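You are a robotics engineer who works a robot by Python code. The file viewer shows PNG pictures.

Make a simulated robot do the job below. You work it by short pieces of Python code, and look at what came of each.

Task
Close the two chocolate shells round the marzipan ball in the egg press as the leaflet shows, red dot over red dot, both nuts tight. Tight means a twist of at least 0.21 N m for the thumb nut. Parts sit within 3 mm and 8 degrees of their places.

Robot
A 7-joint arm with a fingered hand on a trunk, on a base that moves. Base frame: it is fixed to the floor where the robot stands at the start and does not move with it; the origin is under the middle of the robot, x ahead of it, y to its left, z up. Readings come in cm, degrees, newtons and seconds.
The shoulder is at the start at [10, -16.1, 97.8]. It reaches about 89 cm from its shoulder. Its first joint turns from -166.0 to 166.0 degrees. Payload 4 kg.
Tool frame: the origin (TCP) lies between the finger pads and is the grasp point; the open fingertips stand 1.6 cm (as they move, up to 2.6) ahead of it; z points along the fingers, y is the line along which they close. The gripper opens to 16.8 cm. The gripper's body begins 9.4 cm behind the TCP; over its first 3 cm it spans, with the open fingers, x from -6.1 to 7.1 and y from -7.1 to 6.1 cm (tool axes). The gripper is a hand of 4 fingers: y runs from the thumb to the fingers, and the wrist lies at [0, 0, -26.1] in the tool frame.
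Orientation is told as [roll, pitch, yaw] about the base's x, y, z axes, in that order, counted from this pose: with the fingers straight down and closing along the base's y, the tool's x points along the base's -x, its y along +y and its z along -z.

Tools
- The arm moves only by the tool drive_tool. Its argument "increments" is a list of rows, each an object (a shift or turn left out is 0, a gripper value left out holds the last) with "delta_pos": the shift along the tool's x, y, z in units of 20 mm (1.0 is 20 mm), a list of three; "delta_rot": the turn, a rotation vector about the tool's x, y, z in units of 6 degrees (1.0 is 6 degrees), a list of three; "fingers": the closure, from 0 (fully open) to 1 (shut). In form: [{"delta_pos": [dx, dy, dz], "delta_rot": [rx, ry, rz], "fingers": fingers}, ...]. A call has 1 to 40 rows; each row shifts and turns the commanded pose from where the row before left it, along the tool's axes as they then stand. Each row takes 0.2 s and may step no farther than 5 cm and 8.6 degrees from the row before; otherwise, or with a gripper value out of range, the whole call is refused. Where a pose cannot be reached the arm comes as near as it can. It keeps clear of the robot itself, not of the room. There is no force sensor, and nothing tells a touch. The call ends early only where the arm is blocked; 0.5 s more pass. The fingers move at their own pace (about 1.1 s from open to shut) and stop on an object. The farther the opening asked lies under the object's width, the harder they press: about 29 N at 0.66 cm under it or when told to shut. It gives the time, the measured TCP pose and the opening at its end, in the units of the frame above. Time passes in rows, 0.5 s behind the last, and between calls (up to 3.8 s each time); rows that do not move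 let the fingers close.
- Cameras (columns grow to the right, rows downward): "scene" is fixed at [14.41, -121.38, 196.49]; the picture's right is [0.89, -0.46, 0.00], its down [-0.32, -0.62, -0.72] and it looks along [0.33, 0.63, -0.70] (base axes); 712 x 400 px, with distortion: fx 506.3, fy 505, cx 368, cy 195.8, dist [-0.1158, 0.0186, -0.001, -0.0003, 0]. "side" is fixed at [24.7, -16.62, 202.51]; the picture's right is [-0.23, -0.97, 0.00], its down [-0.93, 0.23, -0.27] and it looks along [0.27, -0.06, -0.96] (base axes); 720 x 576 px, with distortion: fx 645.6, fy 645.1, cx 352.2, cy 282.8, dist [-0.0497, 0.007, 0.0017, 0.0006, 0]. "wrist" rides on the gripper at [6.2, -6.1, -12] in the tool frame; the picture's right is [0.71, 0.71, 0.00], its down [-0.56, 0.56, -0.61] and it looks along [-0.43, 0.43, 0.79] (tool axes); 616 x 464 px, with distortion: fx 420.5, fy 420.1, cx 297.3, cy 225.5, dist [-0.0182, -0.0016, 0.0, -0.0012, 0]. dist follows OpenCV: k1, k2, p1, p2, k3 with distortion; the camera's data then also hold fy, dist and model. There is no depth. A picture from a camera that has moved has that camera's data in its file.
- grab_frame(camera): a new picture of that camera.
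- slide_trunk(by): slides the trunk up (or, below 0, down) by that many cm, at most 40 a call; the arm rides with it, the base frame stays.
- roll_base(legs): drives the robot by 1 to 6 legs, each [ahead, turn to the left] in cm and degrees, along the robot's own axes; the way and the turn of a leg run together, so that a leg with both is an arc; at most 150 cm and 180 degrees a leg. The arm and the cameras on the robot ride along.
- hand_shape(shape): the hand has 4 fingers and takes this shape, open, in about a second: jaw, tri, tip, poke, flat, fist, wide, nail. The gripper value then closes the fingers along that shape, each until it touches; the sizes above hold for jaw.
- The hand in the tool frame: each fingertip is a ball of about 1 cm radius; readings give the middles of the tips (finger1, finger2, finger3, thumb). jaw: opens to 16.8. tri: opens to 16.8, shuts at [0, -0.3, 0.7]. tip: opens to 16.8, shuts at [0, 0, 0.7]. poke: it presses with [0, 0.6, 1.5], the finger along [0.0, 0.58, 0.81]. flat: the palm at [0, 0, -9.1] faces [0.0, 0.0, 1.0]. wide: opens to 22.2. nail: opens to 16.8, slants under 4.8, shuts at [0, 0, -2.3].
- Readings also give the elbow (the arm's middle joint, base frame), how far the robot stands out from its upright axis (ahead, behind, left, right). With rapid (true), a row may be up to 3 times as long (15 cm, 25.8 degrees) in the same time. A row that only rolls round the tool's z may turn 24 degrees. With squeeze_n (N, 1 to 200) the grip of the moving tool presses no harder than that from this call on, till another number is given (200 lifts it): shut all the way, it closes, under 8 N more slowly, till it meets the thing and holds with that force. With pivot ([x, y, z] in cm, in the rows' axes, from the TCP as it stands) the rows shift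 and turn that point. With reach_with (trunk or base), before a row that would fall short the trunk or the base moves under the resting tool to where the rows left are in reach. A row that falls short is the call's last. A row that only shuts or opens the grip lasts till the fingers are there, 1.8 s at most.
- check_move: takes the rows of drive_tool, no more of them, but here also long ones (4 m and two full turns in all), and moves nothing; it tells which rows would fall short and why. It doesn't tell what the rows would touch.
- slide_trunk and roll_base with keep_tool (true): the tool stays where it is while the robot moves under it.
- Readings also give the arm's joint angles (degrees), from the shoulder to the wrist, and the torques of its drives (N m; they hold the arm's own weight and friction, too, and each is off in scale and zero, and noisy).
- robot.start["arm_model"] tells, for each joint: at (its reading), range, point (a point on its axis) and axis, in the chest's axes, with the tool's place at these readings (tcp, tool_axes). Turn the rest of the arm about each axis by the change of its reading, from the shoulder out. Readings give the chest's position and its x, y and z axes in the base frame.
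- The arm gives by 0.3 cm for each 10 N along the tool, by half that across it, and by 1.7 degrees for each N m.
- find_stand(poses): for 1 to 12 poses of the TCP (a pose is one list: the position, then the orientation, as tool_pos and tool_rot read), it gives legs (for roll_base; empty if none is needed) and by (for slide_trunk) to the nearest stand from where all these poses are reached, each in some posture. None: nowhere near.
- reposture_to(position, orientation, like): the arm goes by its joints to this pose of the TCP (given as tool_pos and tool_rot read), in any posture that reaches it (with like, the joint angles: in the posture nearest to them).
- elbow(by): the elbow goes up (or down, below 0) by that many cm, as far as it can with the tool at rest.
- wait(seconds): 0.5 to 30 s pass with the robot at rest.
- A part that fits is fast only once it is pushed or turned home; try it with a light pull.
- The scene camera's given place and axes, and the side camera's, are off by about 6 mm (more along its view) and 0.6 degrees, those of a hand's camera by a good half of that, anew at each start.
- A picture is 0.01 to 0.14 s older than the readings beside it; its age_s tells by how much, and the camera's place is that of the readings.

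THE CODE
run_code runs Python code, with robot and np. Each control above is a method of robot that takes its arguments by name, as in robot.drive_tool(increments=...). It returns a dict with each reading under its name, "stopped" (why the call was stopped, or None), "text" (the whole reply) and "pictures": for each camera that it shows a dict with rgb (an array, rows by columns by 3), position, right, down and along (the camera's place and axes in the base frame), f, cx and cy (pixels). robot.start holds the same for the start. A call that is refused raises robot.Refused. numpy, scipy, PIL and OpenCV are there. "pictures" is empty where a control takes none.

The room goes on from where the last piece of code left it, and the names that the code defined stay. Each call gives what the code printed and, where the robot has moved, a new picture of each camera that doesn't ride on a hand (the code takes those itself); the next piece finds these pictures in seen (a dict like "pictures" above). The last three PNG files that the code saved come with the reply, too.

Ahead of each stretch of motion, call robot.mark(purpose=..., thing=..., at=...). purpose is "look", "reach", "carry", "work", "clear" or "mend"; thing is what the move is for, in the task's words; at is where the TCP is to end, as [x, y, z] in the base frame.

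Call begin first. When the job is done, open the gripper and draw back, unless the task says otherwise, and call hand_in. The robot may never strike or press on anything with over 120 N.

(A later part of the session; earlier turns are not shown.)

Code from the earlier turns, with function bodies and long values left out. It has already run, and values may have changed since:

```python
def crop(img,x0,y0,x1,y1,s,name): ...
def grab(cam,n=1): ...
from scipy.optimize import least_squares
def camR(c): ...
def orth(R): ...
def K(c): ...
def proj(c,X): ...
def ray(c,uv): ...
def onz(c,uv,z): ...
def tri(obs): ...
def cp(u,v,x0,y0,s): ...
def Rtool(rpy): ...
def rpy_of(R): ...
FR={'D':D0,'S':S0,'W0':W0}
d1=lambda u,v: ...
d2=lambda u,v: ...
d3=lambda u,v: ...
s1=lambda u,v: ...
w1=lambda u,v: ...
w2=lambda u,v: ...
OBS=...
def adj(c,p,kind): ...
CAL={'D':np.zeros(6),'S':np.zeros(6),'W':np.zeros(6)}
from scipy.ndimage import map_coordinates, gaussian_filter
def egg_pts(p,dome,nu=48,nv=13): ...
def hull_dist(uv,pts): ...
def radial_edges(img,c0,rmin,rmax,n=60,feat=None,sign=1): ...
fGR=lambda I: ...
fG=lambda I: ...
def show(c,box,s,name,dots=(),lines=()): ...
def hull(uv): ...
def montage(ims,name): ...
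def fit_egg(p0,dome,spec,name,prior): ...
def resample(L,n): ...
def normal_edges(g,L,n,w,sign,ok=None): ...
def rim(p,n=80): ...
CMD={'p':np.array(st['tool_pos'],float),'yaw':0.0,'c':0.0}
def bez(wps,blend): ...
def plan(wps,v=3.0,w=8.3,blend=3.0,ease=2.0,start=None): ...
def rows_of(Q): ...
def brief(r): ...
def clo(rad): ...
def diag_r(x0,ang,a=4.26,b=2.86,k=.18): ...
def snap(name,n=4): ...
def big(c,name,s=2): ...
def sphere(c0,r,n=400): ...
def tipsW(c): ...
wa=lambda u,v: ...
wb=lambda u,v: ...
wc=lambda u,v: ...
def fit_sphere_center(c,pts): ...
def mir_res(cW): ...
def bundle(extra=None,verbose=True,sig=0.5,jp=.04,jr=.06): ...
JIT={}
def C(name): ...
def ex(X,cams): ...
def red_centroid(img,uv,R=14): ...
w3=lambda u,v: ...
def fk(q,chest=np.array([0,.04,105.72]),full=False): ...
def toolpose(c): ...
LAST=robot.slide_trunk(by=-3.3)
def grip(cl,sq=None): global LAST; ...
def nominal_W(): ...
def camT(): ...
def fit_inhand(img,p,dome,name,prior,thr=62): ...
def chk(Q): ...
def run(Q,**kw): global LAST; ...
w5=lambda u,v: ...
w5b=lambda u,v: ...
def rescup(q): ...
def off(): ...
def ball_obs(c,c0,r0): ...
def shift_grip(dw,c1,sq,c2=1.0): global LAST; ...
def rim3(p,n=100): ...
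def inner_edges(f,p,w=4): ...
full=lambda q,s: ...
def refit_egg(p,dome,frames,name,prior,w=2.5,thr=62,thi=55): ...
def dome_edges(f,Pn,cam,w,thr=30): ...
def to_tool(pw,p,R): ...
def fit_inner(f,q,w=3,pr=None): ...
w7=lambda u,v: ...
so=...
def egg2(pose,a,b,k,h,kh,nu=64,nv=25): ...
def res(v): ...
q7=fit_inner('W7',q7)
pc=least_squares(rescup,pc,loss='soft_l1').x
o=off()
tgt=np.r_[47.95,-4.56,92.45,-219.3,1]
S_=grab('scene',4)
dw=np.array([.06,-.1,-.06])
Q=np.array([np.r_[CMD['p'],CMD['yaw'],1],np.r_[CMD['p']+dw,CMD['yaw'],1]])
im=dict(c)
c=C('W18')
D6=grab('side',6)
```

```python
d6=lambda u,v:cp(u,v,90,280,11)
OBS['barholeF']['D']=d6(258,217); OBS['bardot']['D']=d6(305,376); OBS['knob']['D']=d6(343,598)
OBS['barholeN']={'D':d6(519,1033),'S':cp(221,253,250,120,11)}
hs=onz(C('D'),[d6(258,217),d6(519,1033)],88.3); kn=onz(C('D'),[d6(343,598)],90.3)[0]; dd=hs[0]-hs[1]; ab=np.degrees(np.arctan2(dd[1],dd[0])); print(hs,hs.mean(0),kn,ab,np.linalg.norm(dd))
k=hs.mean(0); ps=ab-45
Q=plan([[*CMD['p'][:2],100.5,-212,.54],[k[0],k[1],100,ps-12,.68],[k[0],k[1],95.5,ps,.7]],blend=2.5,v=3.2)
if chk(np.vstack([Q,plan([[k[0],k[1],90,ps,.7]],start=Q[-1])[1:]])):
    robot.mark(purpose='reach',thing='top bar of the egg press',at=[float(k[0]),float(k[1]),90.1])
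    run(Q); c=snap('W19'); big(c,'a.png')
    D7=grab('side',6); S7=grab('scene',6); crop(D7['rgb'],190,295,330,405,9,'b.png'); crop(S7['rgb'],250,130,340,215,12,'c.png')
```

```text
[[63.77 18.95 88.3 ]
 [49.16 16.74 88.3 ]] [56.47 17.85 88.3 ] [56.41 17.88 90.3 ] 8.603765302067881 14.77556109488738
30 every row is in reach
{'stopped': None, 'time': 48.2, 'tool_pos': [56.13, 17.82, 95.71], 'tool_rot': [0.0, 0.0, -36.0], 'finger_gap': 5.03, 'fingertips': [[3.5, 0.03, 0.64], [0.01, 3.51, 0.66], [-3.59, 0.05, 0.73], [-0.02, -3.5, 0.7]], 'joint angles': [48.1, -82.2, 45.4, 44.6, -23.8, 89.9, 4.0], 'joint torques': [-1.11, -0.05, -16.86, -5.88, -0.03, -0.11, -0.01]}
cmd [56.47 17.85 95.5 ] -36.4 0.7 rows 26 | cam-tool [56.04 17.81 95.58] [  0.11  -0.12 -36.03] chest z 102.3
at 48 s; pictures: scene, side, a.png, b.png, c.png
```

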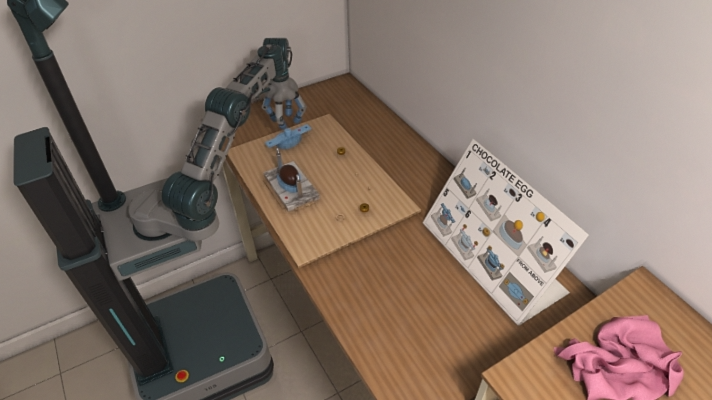

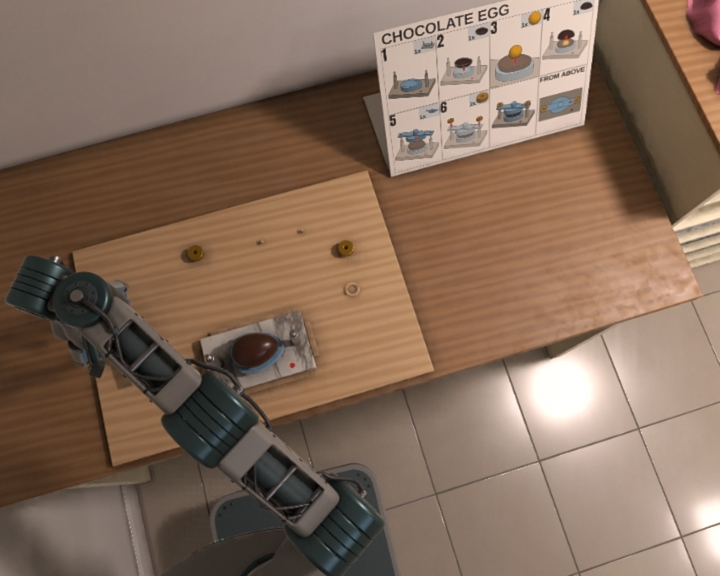

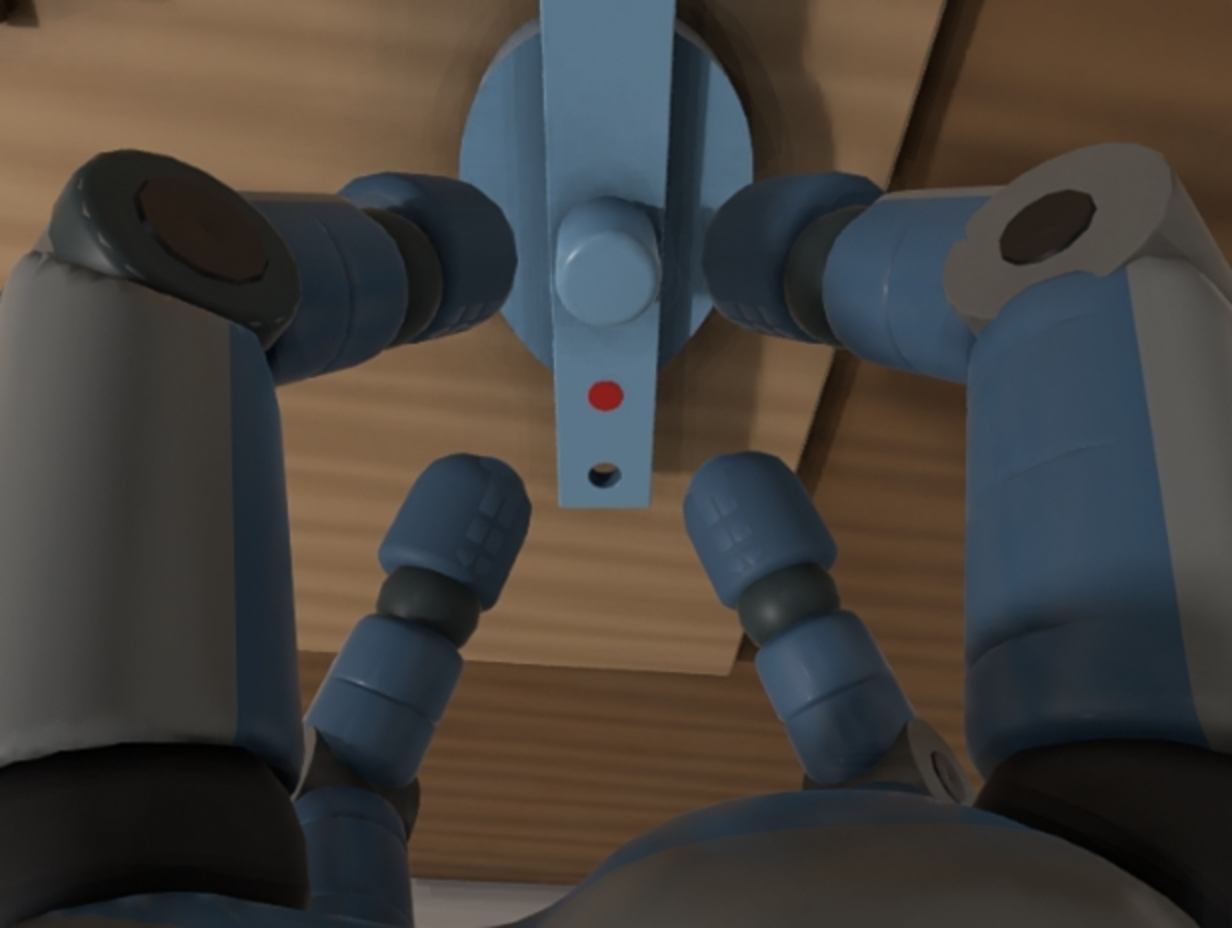

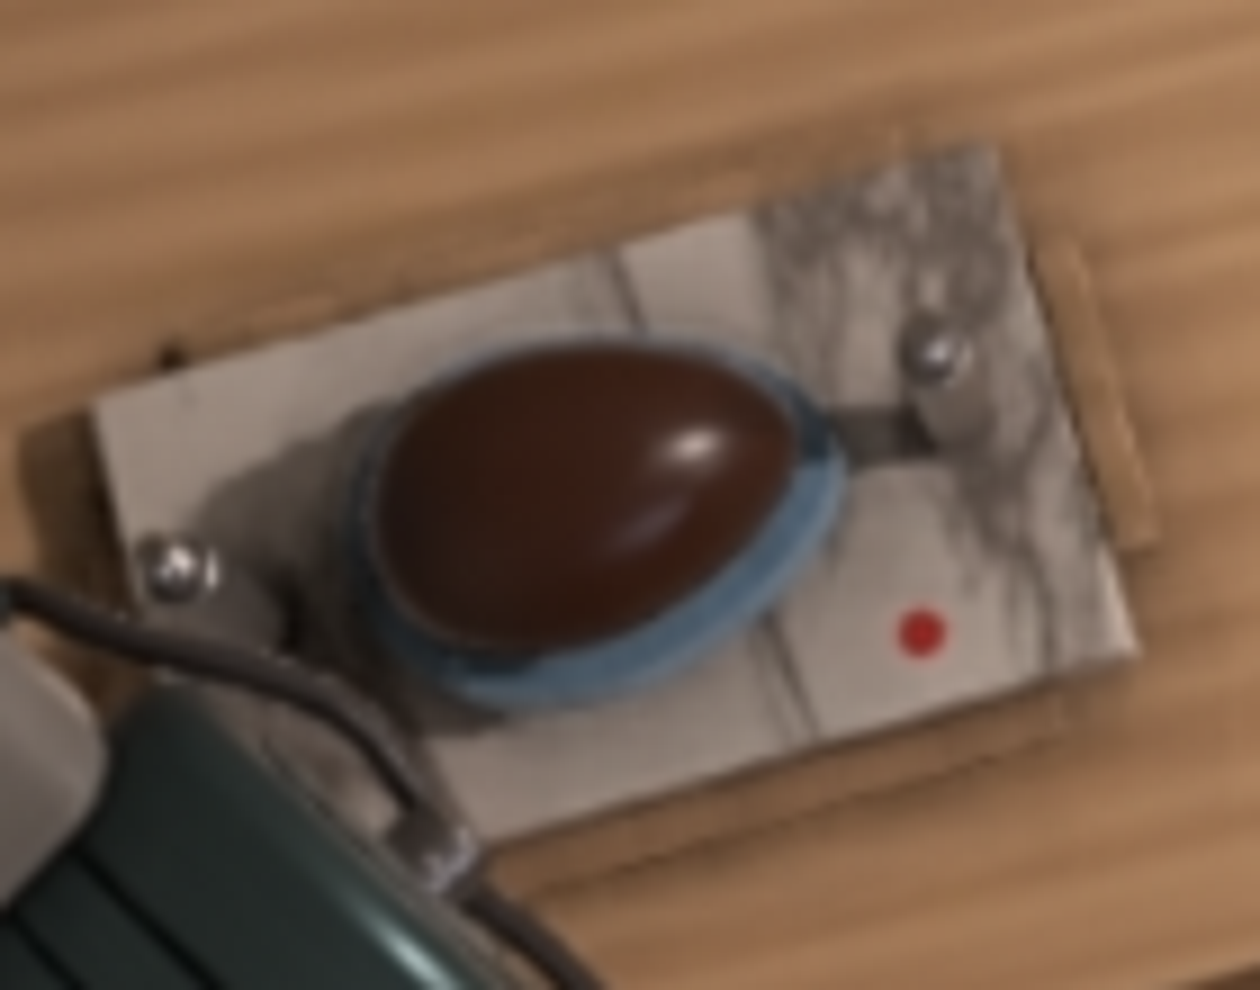

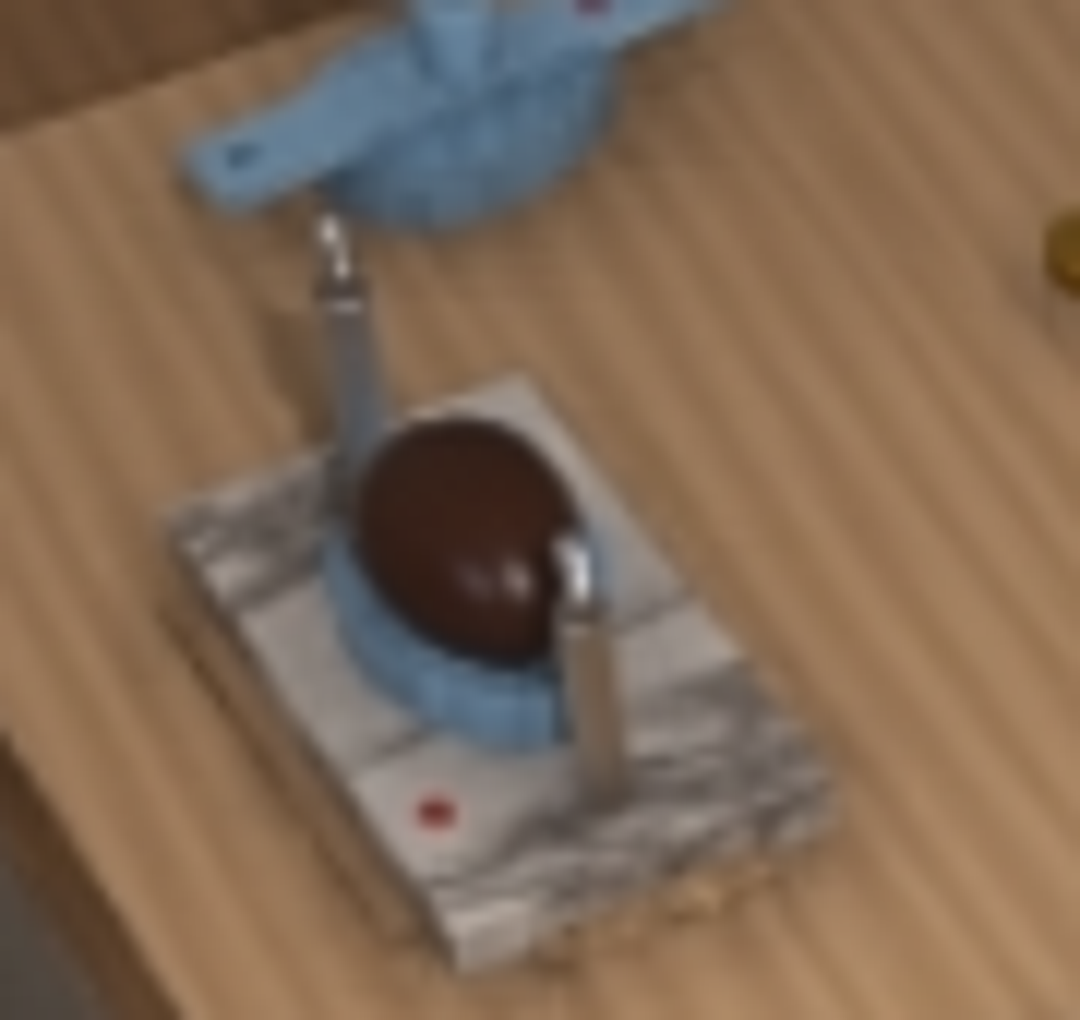

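```python
crop(FR['W19']['rgb'],255,85,355,265,8,'a.png')
```

```text
at 48 s; pictures: a.png
```

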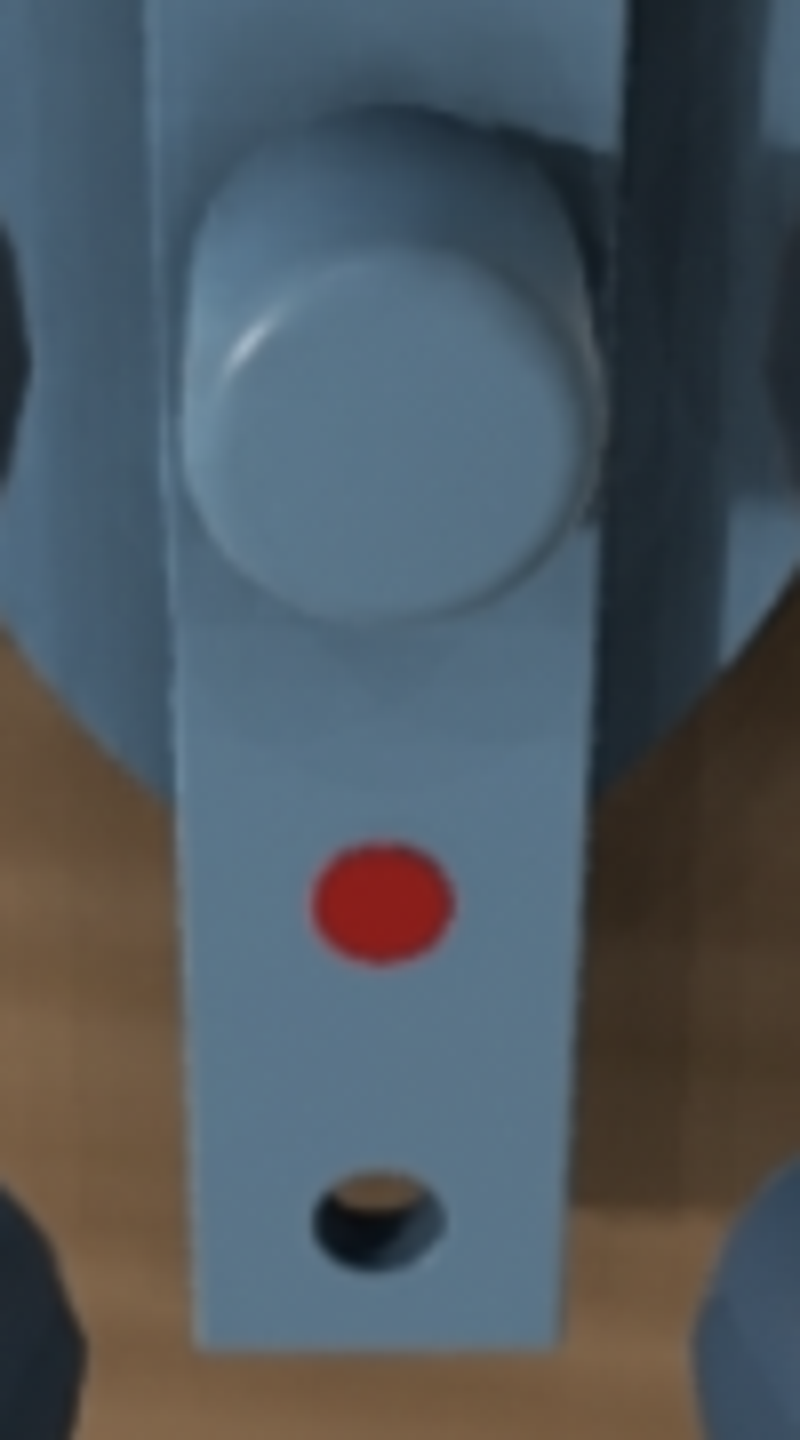

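```python
wk=lambda u,v:cp(u,v,255,85,8)
OBS['bardot']['W19']=red_centroid(FR['W19']['rgb'],wk(383,904)); OBS['barholeF']['W19']=wk(379,1222); OBS['knob']['W19']=wk(393,435); OBS['bFL']['W19']=w2(729,674)
ex0=ex
def ex(X,cams): return ex0(X,cams)+[(X['barholeN'][2]-X['barholeF'][2])/.05]
X=bundle(ex,False,jp=.06,jr=.08); print({k:X[k] for k in('postR','postL','shR','bardot','barholeF','barholeN','knob','bFL')},JIT['W19'])
c=C('W19'); zb=X['bardot'][2]
print('hole dia',np.linalg.norm(np.diff(onz(c,[wk(312,1222),wk(446,1222)],zb),axis=0)),'bar w',np.linalg.norm(np.diff(onz(c,[wk(195,1352),wk(562,1352)],zb),axis=0)),'knob dia',np.linalg.norm(np.diff(onz(c,[wk(182,420),wk(607,420)],zb+1.8),axis=0)))
k=X['knob']; dd=X['barholeF']-X['barholeN']; ab=np.degrees(np.arctan2(dd[1],dd[0])); print(ab,np.linalg.norm(dd),(X['barholeF']+X['barholeN'])/2)
o=off(); tgt=np.r_[k[:2],zb+1.8,ab-45,.77]; print(tgt,o)
o[:2]*=.8
run(plan([tgt+o+[0,0,2.5,0,-.02],tgt+o],v=1.6,blend=1.5)); c=snap('W20'); big(c,'a.png')
```

```text
{'D': array([-0.12, -0.12, -0.23,  0.09, -0.23, -0.17]), 'S': array([-0.06, -0.16,  0.28,  0.06, -0.14, -0.8 ]), 'W': array([-0.21,  0.11,  0.4 ,  0.18,  0.1 , -0.23])} [0.03 0.16 0.2  0.12 0.1  0.1 ]
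mir [-0.29 -1.02 -0.46 -0.58 -0.44 -0.76 -0.64  0.11 -0.28 -1.13  0.82 -0.19  0.49  0.2 ]
{'postR': array([ 48.25, -12.36,  96.32]), 'postL': array([47.51,  2.27, 96.29]), 'shR': array([ 48.25, -12.34,  93.96]), 'bardot': array([60.85, 18.62, 88.05]), 'barholeF': array([63.71, 19.05, 88.05]), 'barholeN': array([49.13, 16.79, 88.05]), 'knob': array([56.34, 17.93, 90.05]), 'bFL': array([76.19, 26.48, 85.07])} [-0.01  0.05  0.01  0.02  0.01  0.  ]
hole dia 1.000129313348776 bar w 2.8276651760691456 knob dia 2.4138151819745146
8.830850293623895 14.753779529615636 [56.42 17.92 88.05]
[ 56.34  17.93  89.85 -36.17   0.77] [ 0.42  0.04 -0.08 -0.36  0.  ]
{'stopped': None, 'time': 49.9, 'tool_pos': [56.41, 18.03, 90.11], 'tool_rot': [0.1, 0.0, -36.2], 'finger_gap': 3.9, 'fingertips': [[2.59, -0.03, 0.61], [0.07, 2.53, 0.5], [-2.47, -0.02, 0.5], [0.02, -2.75, 0.61]], 'joint angles': [57.8, -91.8, 59.4, 30.6, -26.0, 89.8, 6.1], 'joint torques': [-0.86, -0.32, -18.5, -5.77, -0.17, -0.07, 0.01]}
cmd [56.67 17.96 89.77] -36.53 0.77 rows 6 | cam-tool [56.52 17.98 90.1 ] [  0.12  -0.11 -36.15] chest z 102.3
at 50 s; pictures: scene, side, a.png
```

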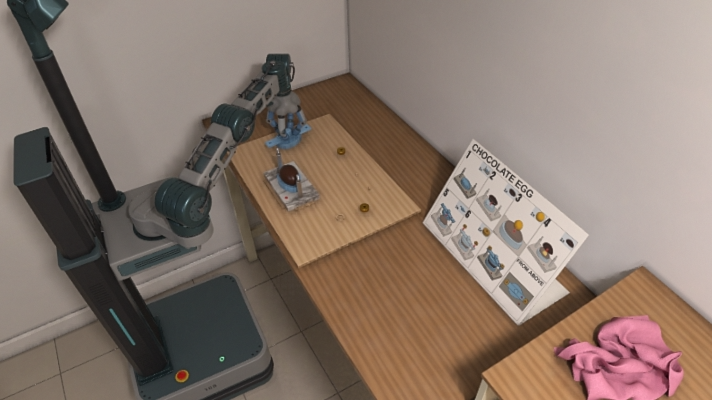

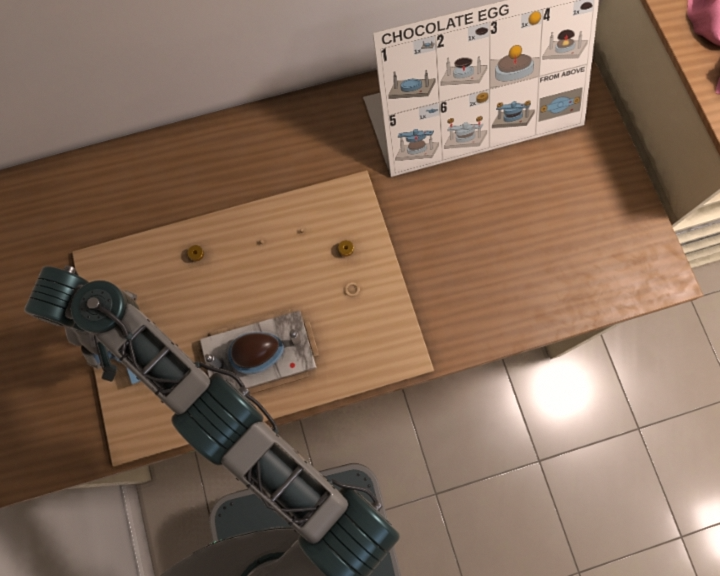

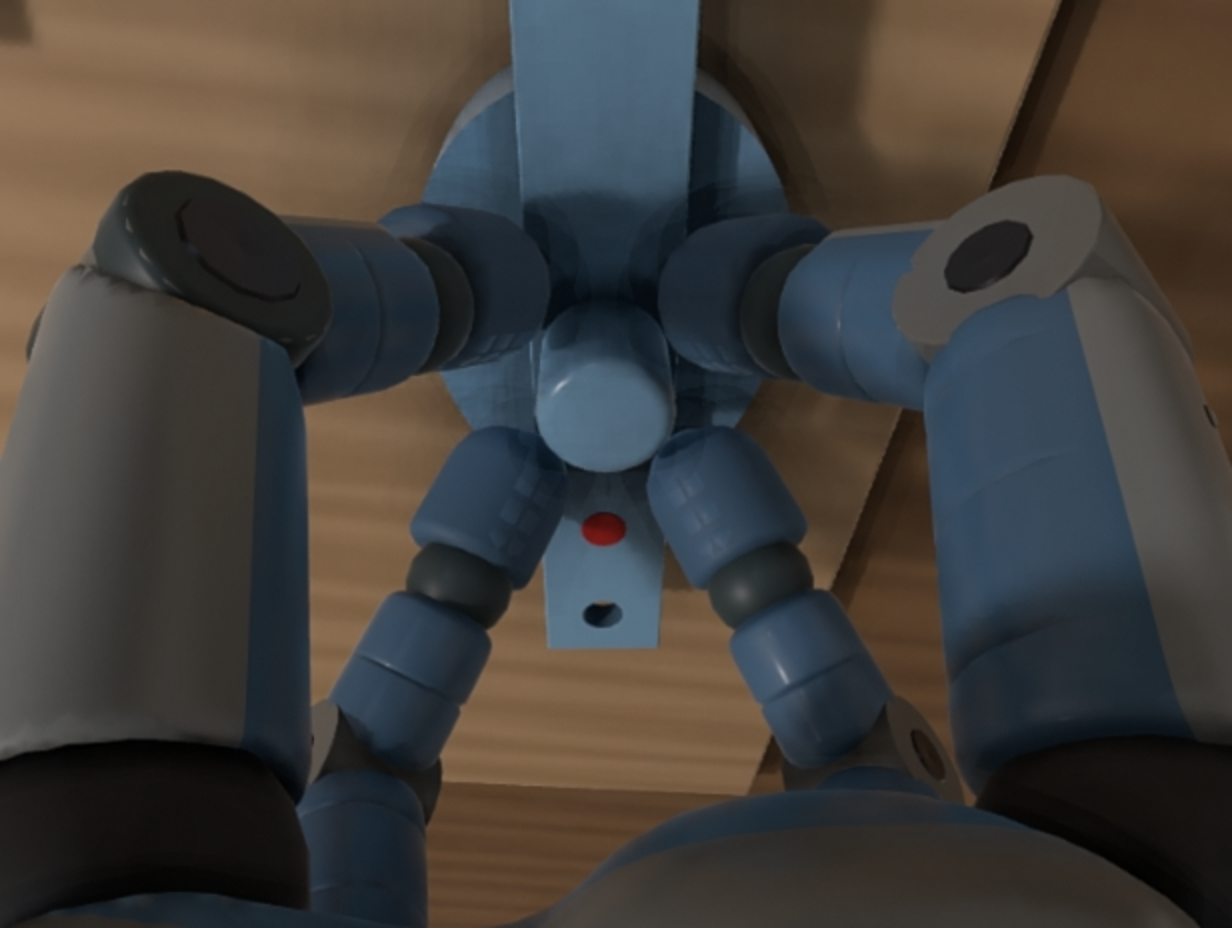

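```python
print(LAST['text'])
c=grab('wrist',4); print(toolpose(c)[0], np.abs(c['rgb'].astype(int)-FR['W20']['rgb']).max())
r=robot.grab_frame(camera='wrist'); print(r.keys())
crop(np.clip(c['rgb']*1.5,0,255).astype(np.uint8),190,80,420,340,5,'a.png')
S_=grab('scene',6); crop(S_['rgb'],255,95,325,160,16,'b.png')
for f,uv,uh in(('W20',w2(603,528),w2(602.5,614)),):
    cc=C(f); print(proj(cc,[X['bardot'],X['barholeF'],X['knob']]),red_centroid(FR[f]['rgb'],uv),uh)
    print(tri([(C('W19'),OBS['bardot']['W19']),(cc,red_centroid(FR[f]['rgb'],uv))]))
```

```text
time: 49.9
tool_pos: [56.41, 18.03, 90.11]
tool_rot: [0.1, 0.0, -36.2]
finger_gap: 3.9
shape: jaw
fingertips: [[2.59, -0.03, 0.61], [0.07, 2.53, 0.5], [-2.47, -0.02, 0.5], [0.02, -2.75, 0.61]]
joint angles: [57.8, -91.8, 59.4, 30.6, -26.0, 89.8, 6.1]
joint torques: [-0.86, -0.32, -18.5, -5.77, -0.17, -0.07, 0.01]
elbow: [34.95, -0.41, 112.8]
joints allow a turn about the tool's z of: [260.0, -230.0]
trunk travel left (down, up): [-50.9, 8.1]
robot x, y, heading: [-0.02, 0.17, -0.1]
stands out: [63.1, 25.5, 26.7, 26.7]
chest position: [0.03, 0.01, 102.3]
chest axes: [[1.0, 0.0, 0.0], [0.0, 1.0, -0.0001], [0.0, 0.0001, 1.0]]
[56.52 17.98 90.1 ] 8
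dict_keys(['stopped', 'text', 'taken', 'pictures'])
[[301.48 259.51]
 [301.   302.89]
 [302.82 201.05]] [301.16 264.82] [300.75 306.5 ]
(array([60.01, 18.47, 89.29]), [array([-0., -0.]), array([0.1, 0. ])])
at 50 s; pictures: a.png, b.png
```

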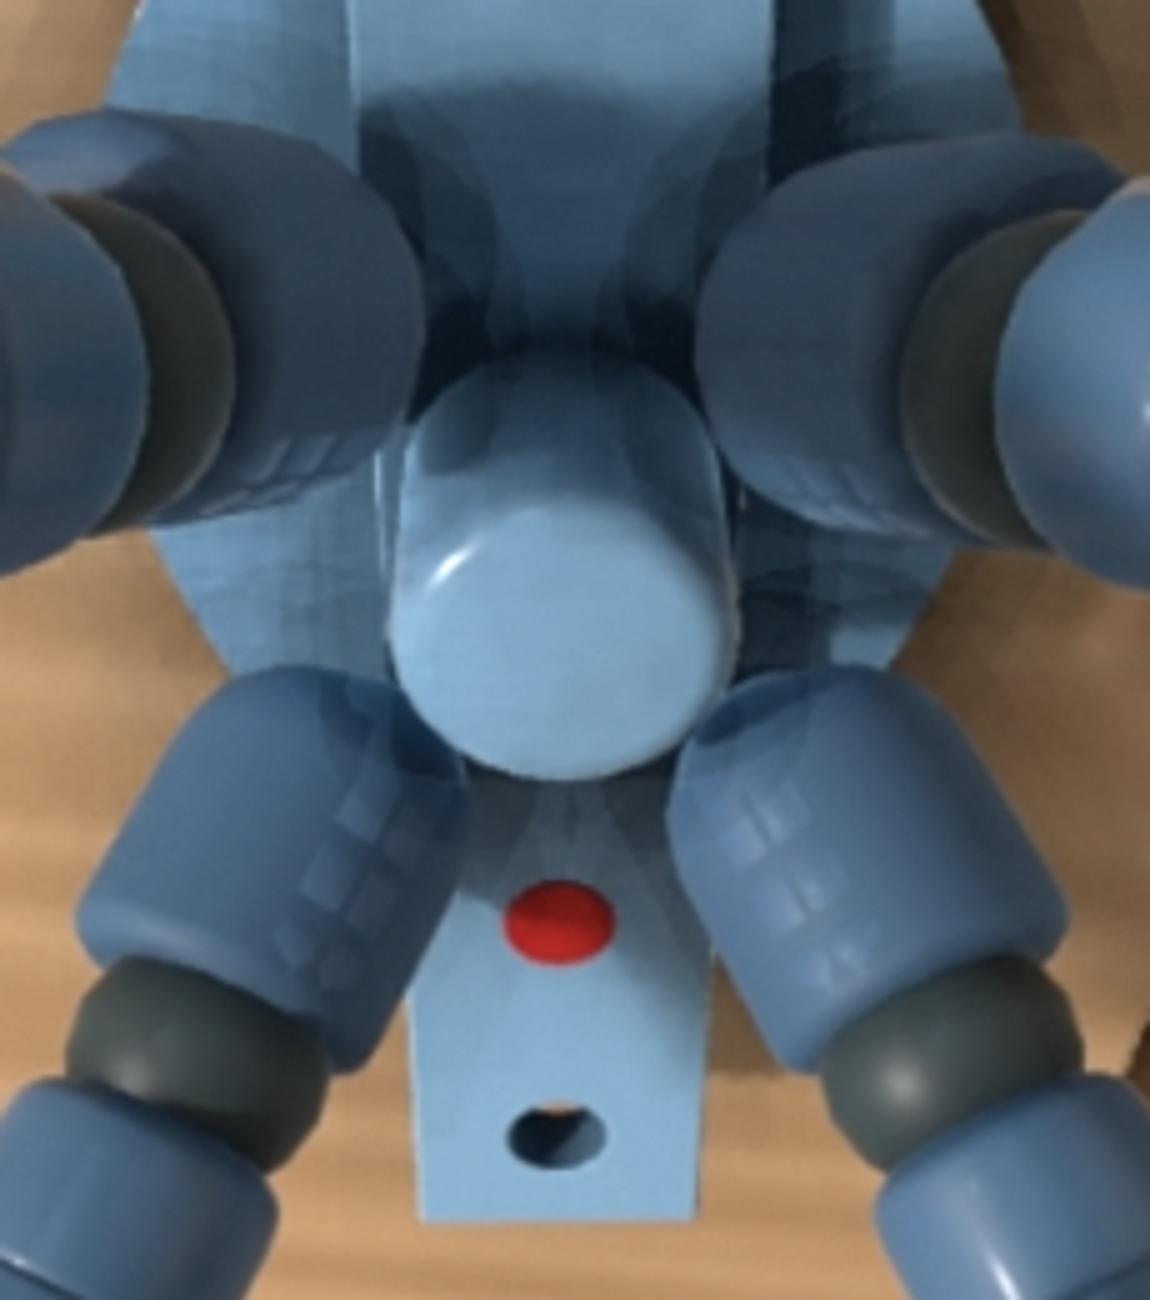

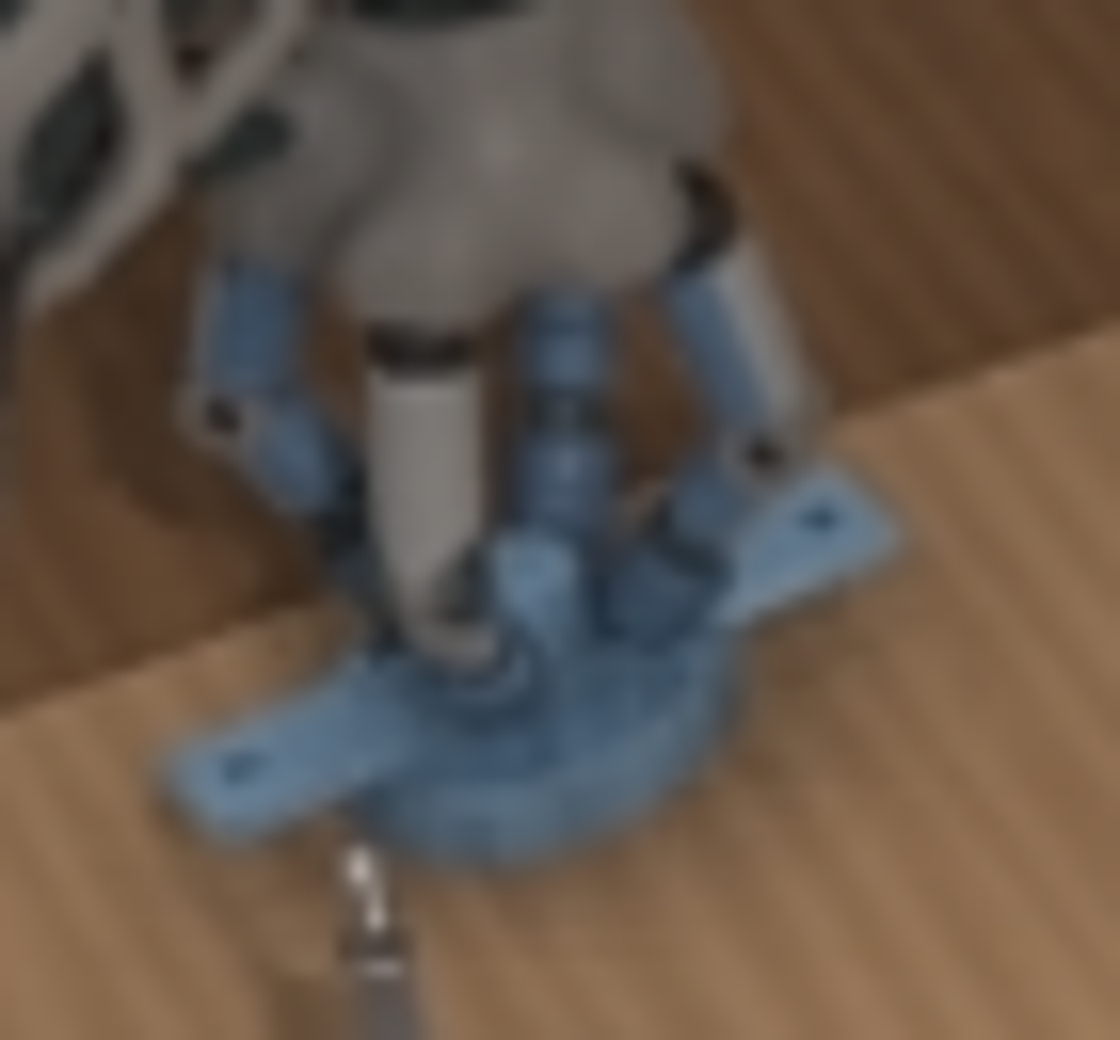

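```python
wz=lambda u,v:cp(u,v,190,80,5)
def pnp(f,pts,uvs,sp=.3,sr=.15):
    c0=adj(FR[f],CAL['W'],0)
    s=least_squares(lambda j:np.r_[((proj(adj(FR[f],CAL['W']+j,0),pts)-uvs)/.5).ravel(),j/[sp,sp,sp,sr,sr,sr]],np.zeros(6))
    c1=adj(FR[f],CAL['W']+s.x,0); return c1,s.x,c1['position']-c0['position'],s.fun[:2*len(pts)]*.5
cc=C('W20'); print(proj(cc,X['bFL']))
crop(FR['W20']['rgb'],350,370,410,410,12,'a.png')
c19=C('W19'); zb=X['bardot'][2]
cor=onz(c19,[wk(195,1352),wk(562,1352)],zb)
edg=onz(c19,[w2(540,2),w2(676,2)],zb)
print(pnp('W20',np.array([X['bardot'],X['barholeF'],X['knob'],*cor]),np.array([red_centroid(FR['W20']['rgb'],w2(603,528)),wz(557,1135),wz(564,640),wz(420,1220),wz(695,1219)]))[1:])
print('bar width',np.linalg.norm(np.diff(edg,axis=0)),np.linalg.norm(np.diff(onz(cc,[w2(510,2),w2(699.5,2)],zb),axis=0)))
p,R=fk(LAST['joint angles'],np.array(LAST['chest position'])); print(p)
```

```text
[[372.9  393.19]]
(array([ 0.02, -0.22, -0.17, -0.02,  0.02, -0.02]), array([-0.27, -0.02, -0.  ]), array([ 0.04, -0.68, -0.11,  0.28,  0.08,  0.21, -0.18,  0.05,  0.13,  0.09]))
bar width 2.8028171952138825 2.789678834404682
[56.44 18.01 90.08]
at 50 s; pictures: a.png
```

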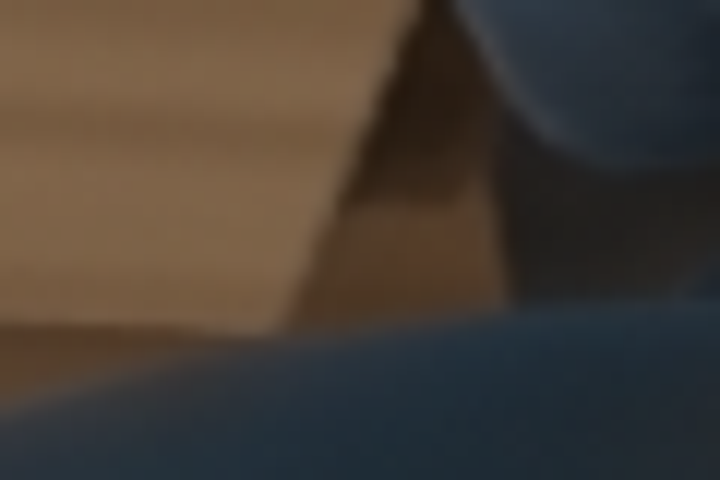

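```python
def shift_between(A,B,box):
    x0,y0,x1,y1=box; a=A.astype(float); b=B.astype(float); yy,xx=np.mgrid[y0:y1,x0:x1]
    def res(p): return np.concatenate([(map_coordinates(b[...,k],[yy+p[1],xx+p[0]],order=3)*p[2]-a[y0:y1,x0:x1,k]).ravel() for k in range(3)])
    return least_squares(res,[0.01,0.01,1.],loss='soft_l1',f_scale=3,diff_step=None,x_scale=[1,1,.1]).x
for nm,bx in (('near end',(264,139,275,149)),('far end',(303,123,313,131)),('nut',(335,145,348,157))):
    print(nm,shift_between(S7['rgb'],S_['rgb'],bx))
print(pnp('W20',np.array([X['bardot'],X['barholeF'],X['knob'],*cor,X['bFL']]),np.array([red_centroid(FR['W20']['rgb'],w2(603,528)),wz(557,1135),wz(564,640),wz(420,1220),wz(695,1219),cp(275,337,350,370,12)]),.3,.5)[1:])
print(proj(C('W19'),X['bFL']),OBS['bFL']['W19'])
montage([show(S7,(255,95,325,160),10,None),show(S_,(255,95,325,160),10,None)],'a.png')
```

```text
near end [-0.02  0.03  1.02]
far end [0.15 0.09 1.02]
nut [ 0.01 -0.    1.  ]
(array([ 0.08, -0.06, -0.35, -0.54,  0.24,  0.24]), array([-0.28,  0.04,  0.24]), array([ 0.14, -0.56, -0.09,  0.45,  0.  , -0.09, -0.01,  0.12, -0.05,  0.47, -0.01, -0.44]))
[[364.   336.11]] [364.  336.5]
at 50 s; pictures: a.png
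```

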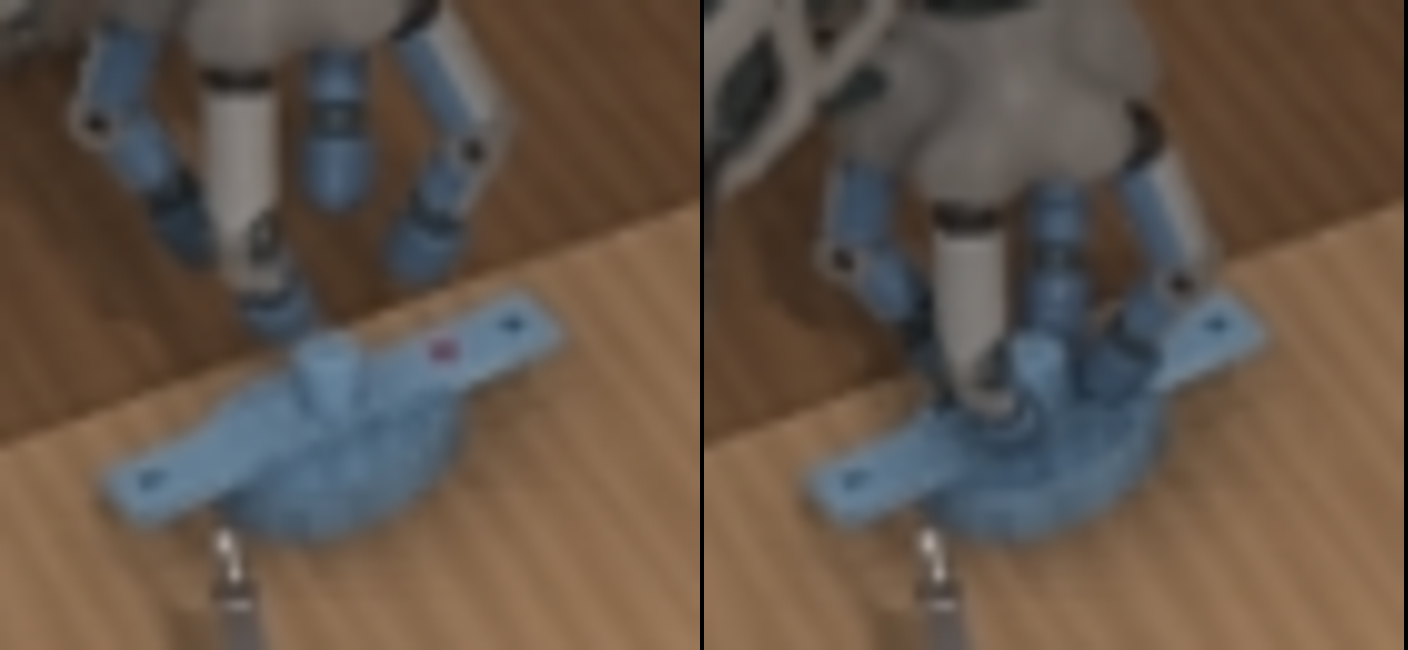

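```python
grip(1.0,15); c=snap('W21'); big(c,'a.png'); print(toolpose(c)[0],rpy_of(toolpose(c)[1]))
```

```text
{'stopped': None, 'time': 51.3, 'tool_pos': [56.39, 18.05, 90.11], 'tool_rot': [0.1, 0.0, -36.2], 'finger_gap': 1.77, 'fingertips': [[1.79, -0.01, 0.6], [0.07, 1.79, 0.74], [-1.96, -0.05, 0.73], [0.08, -1.86, 0.62]], 'joint angles': [57.7, -91.8, 59.4, 30.7, -26.0, 89.8, 6.1], 'joint torques': [-0.36, -0.49, -18.15, -6.18, -0.15, -0.1, 0.03]}
[56.5  17.99 90.09] [  0.08  -0.1  -36.12]
at 51 s; pictures: scene, side, a.png
```

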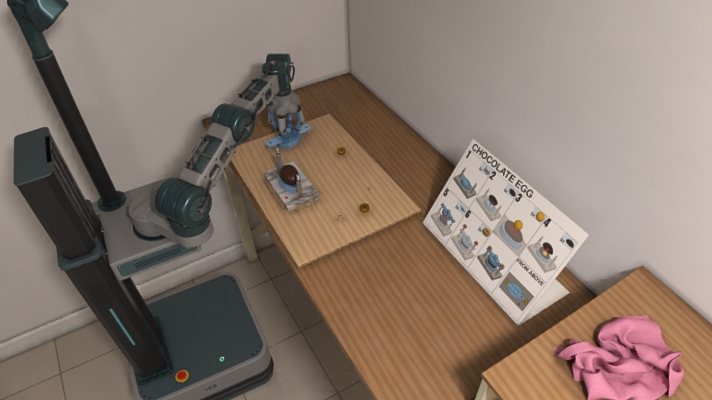

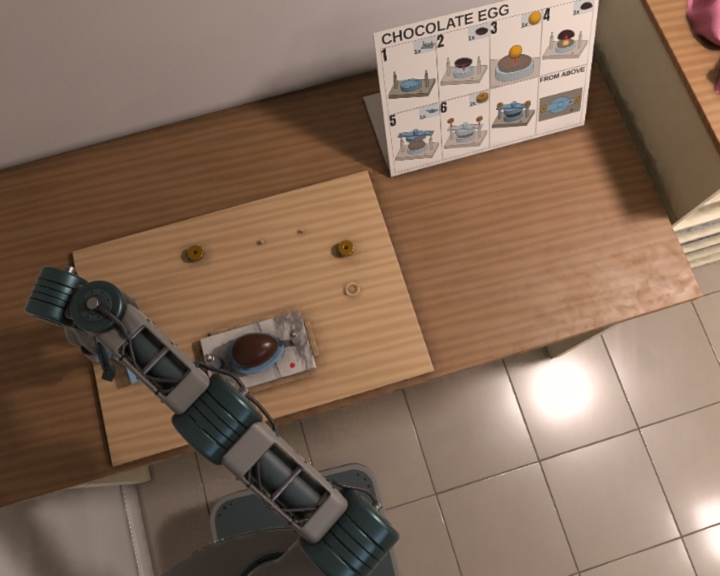

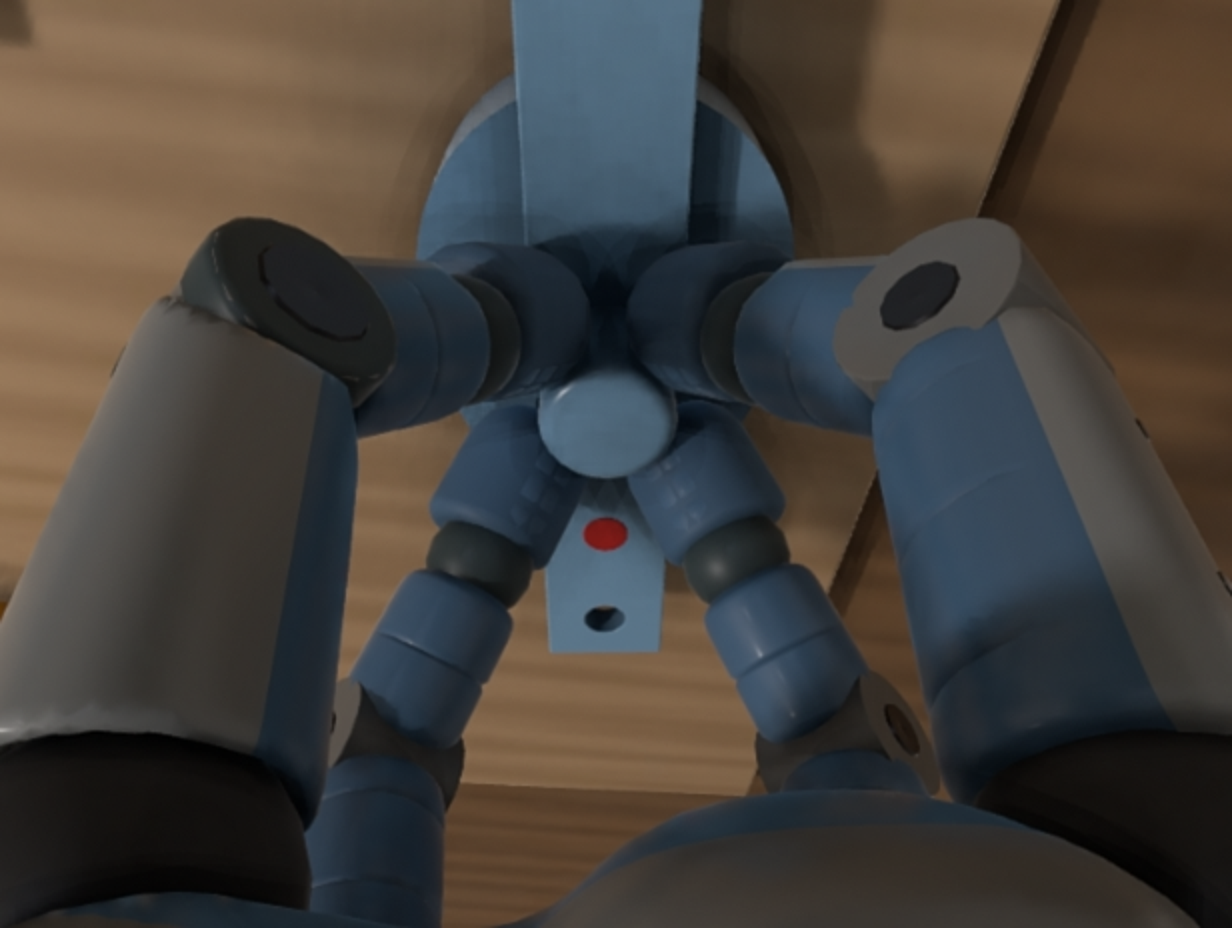

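```python
Q=plan([[*CMD['p'][:2],103,-45,1],[48.05,-4.95,103,-132.4,1],[48.05,-4.95,100.4,-132.4,1]],blend=2.2,v=2.8,ease=2.5)
if chk(np.vstack([Q,plan([[48.05,-4.95,96.5,-132.4,1]],start=Q[-1])[1:]])):
    robot.mark(purpose='carry',thing='top bar of the egg press',at=[47.9,-5.0,96.7])
    run(Q); c=snap('W22'); big(c,'a.png')
    D8=grab('side',6); S8=grab('scene',6); crop(D8['rgb'],190,295,330,405,9,'b.png'); crop(S8['rgb'],245,115,335,215,12,'c.png')
```

```text
22 every row is in reach
{'stopped': None, 'time': 55.4, 'tool_pos': [48.07, -4.96, 100.74], 'tool_rot': [0.2, -0.1, -132.2], 'finger_gap': 1.82, 'fingertips': [[1.79, -0.01, 0.6], [0.07, 1.79, 0.74], [-1.9, 0.04, 0.64], [-0.04, -1.73, 0.6]], 'joint angles': [48.2, -62.1, -1.2, 102.5, 0.9, 78.7, 55.1], 'joint torques': [-0.86, -0.3, -8.47, -6.63, -0.02, 0.01, -0.03]}
cmd [ 48.05  -4.95 100.4 ] -132.4 1.0 rows 18 | cam-tool [ 48.16  -5.02 100.54] [   0.16   -0.14 -132.11] chest z 102.51
at 55 s; pictures: scene, side, a.png, b.png, c.png
```

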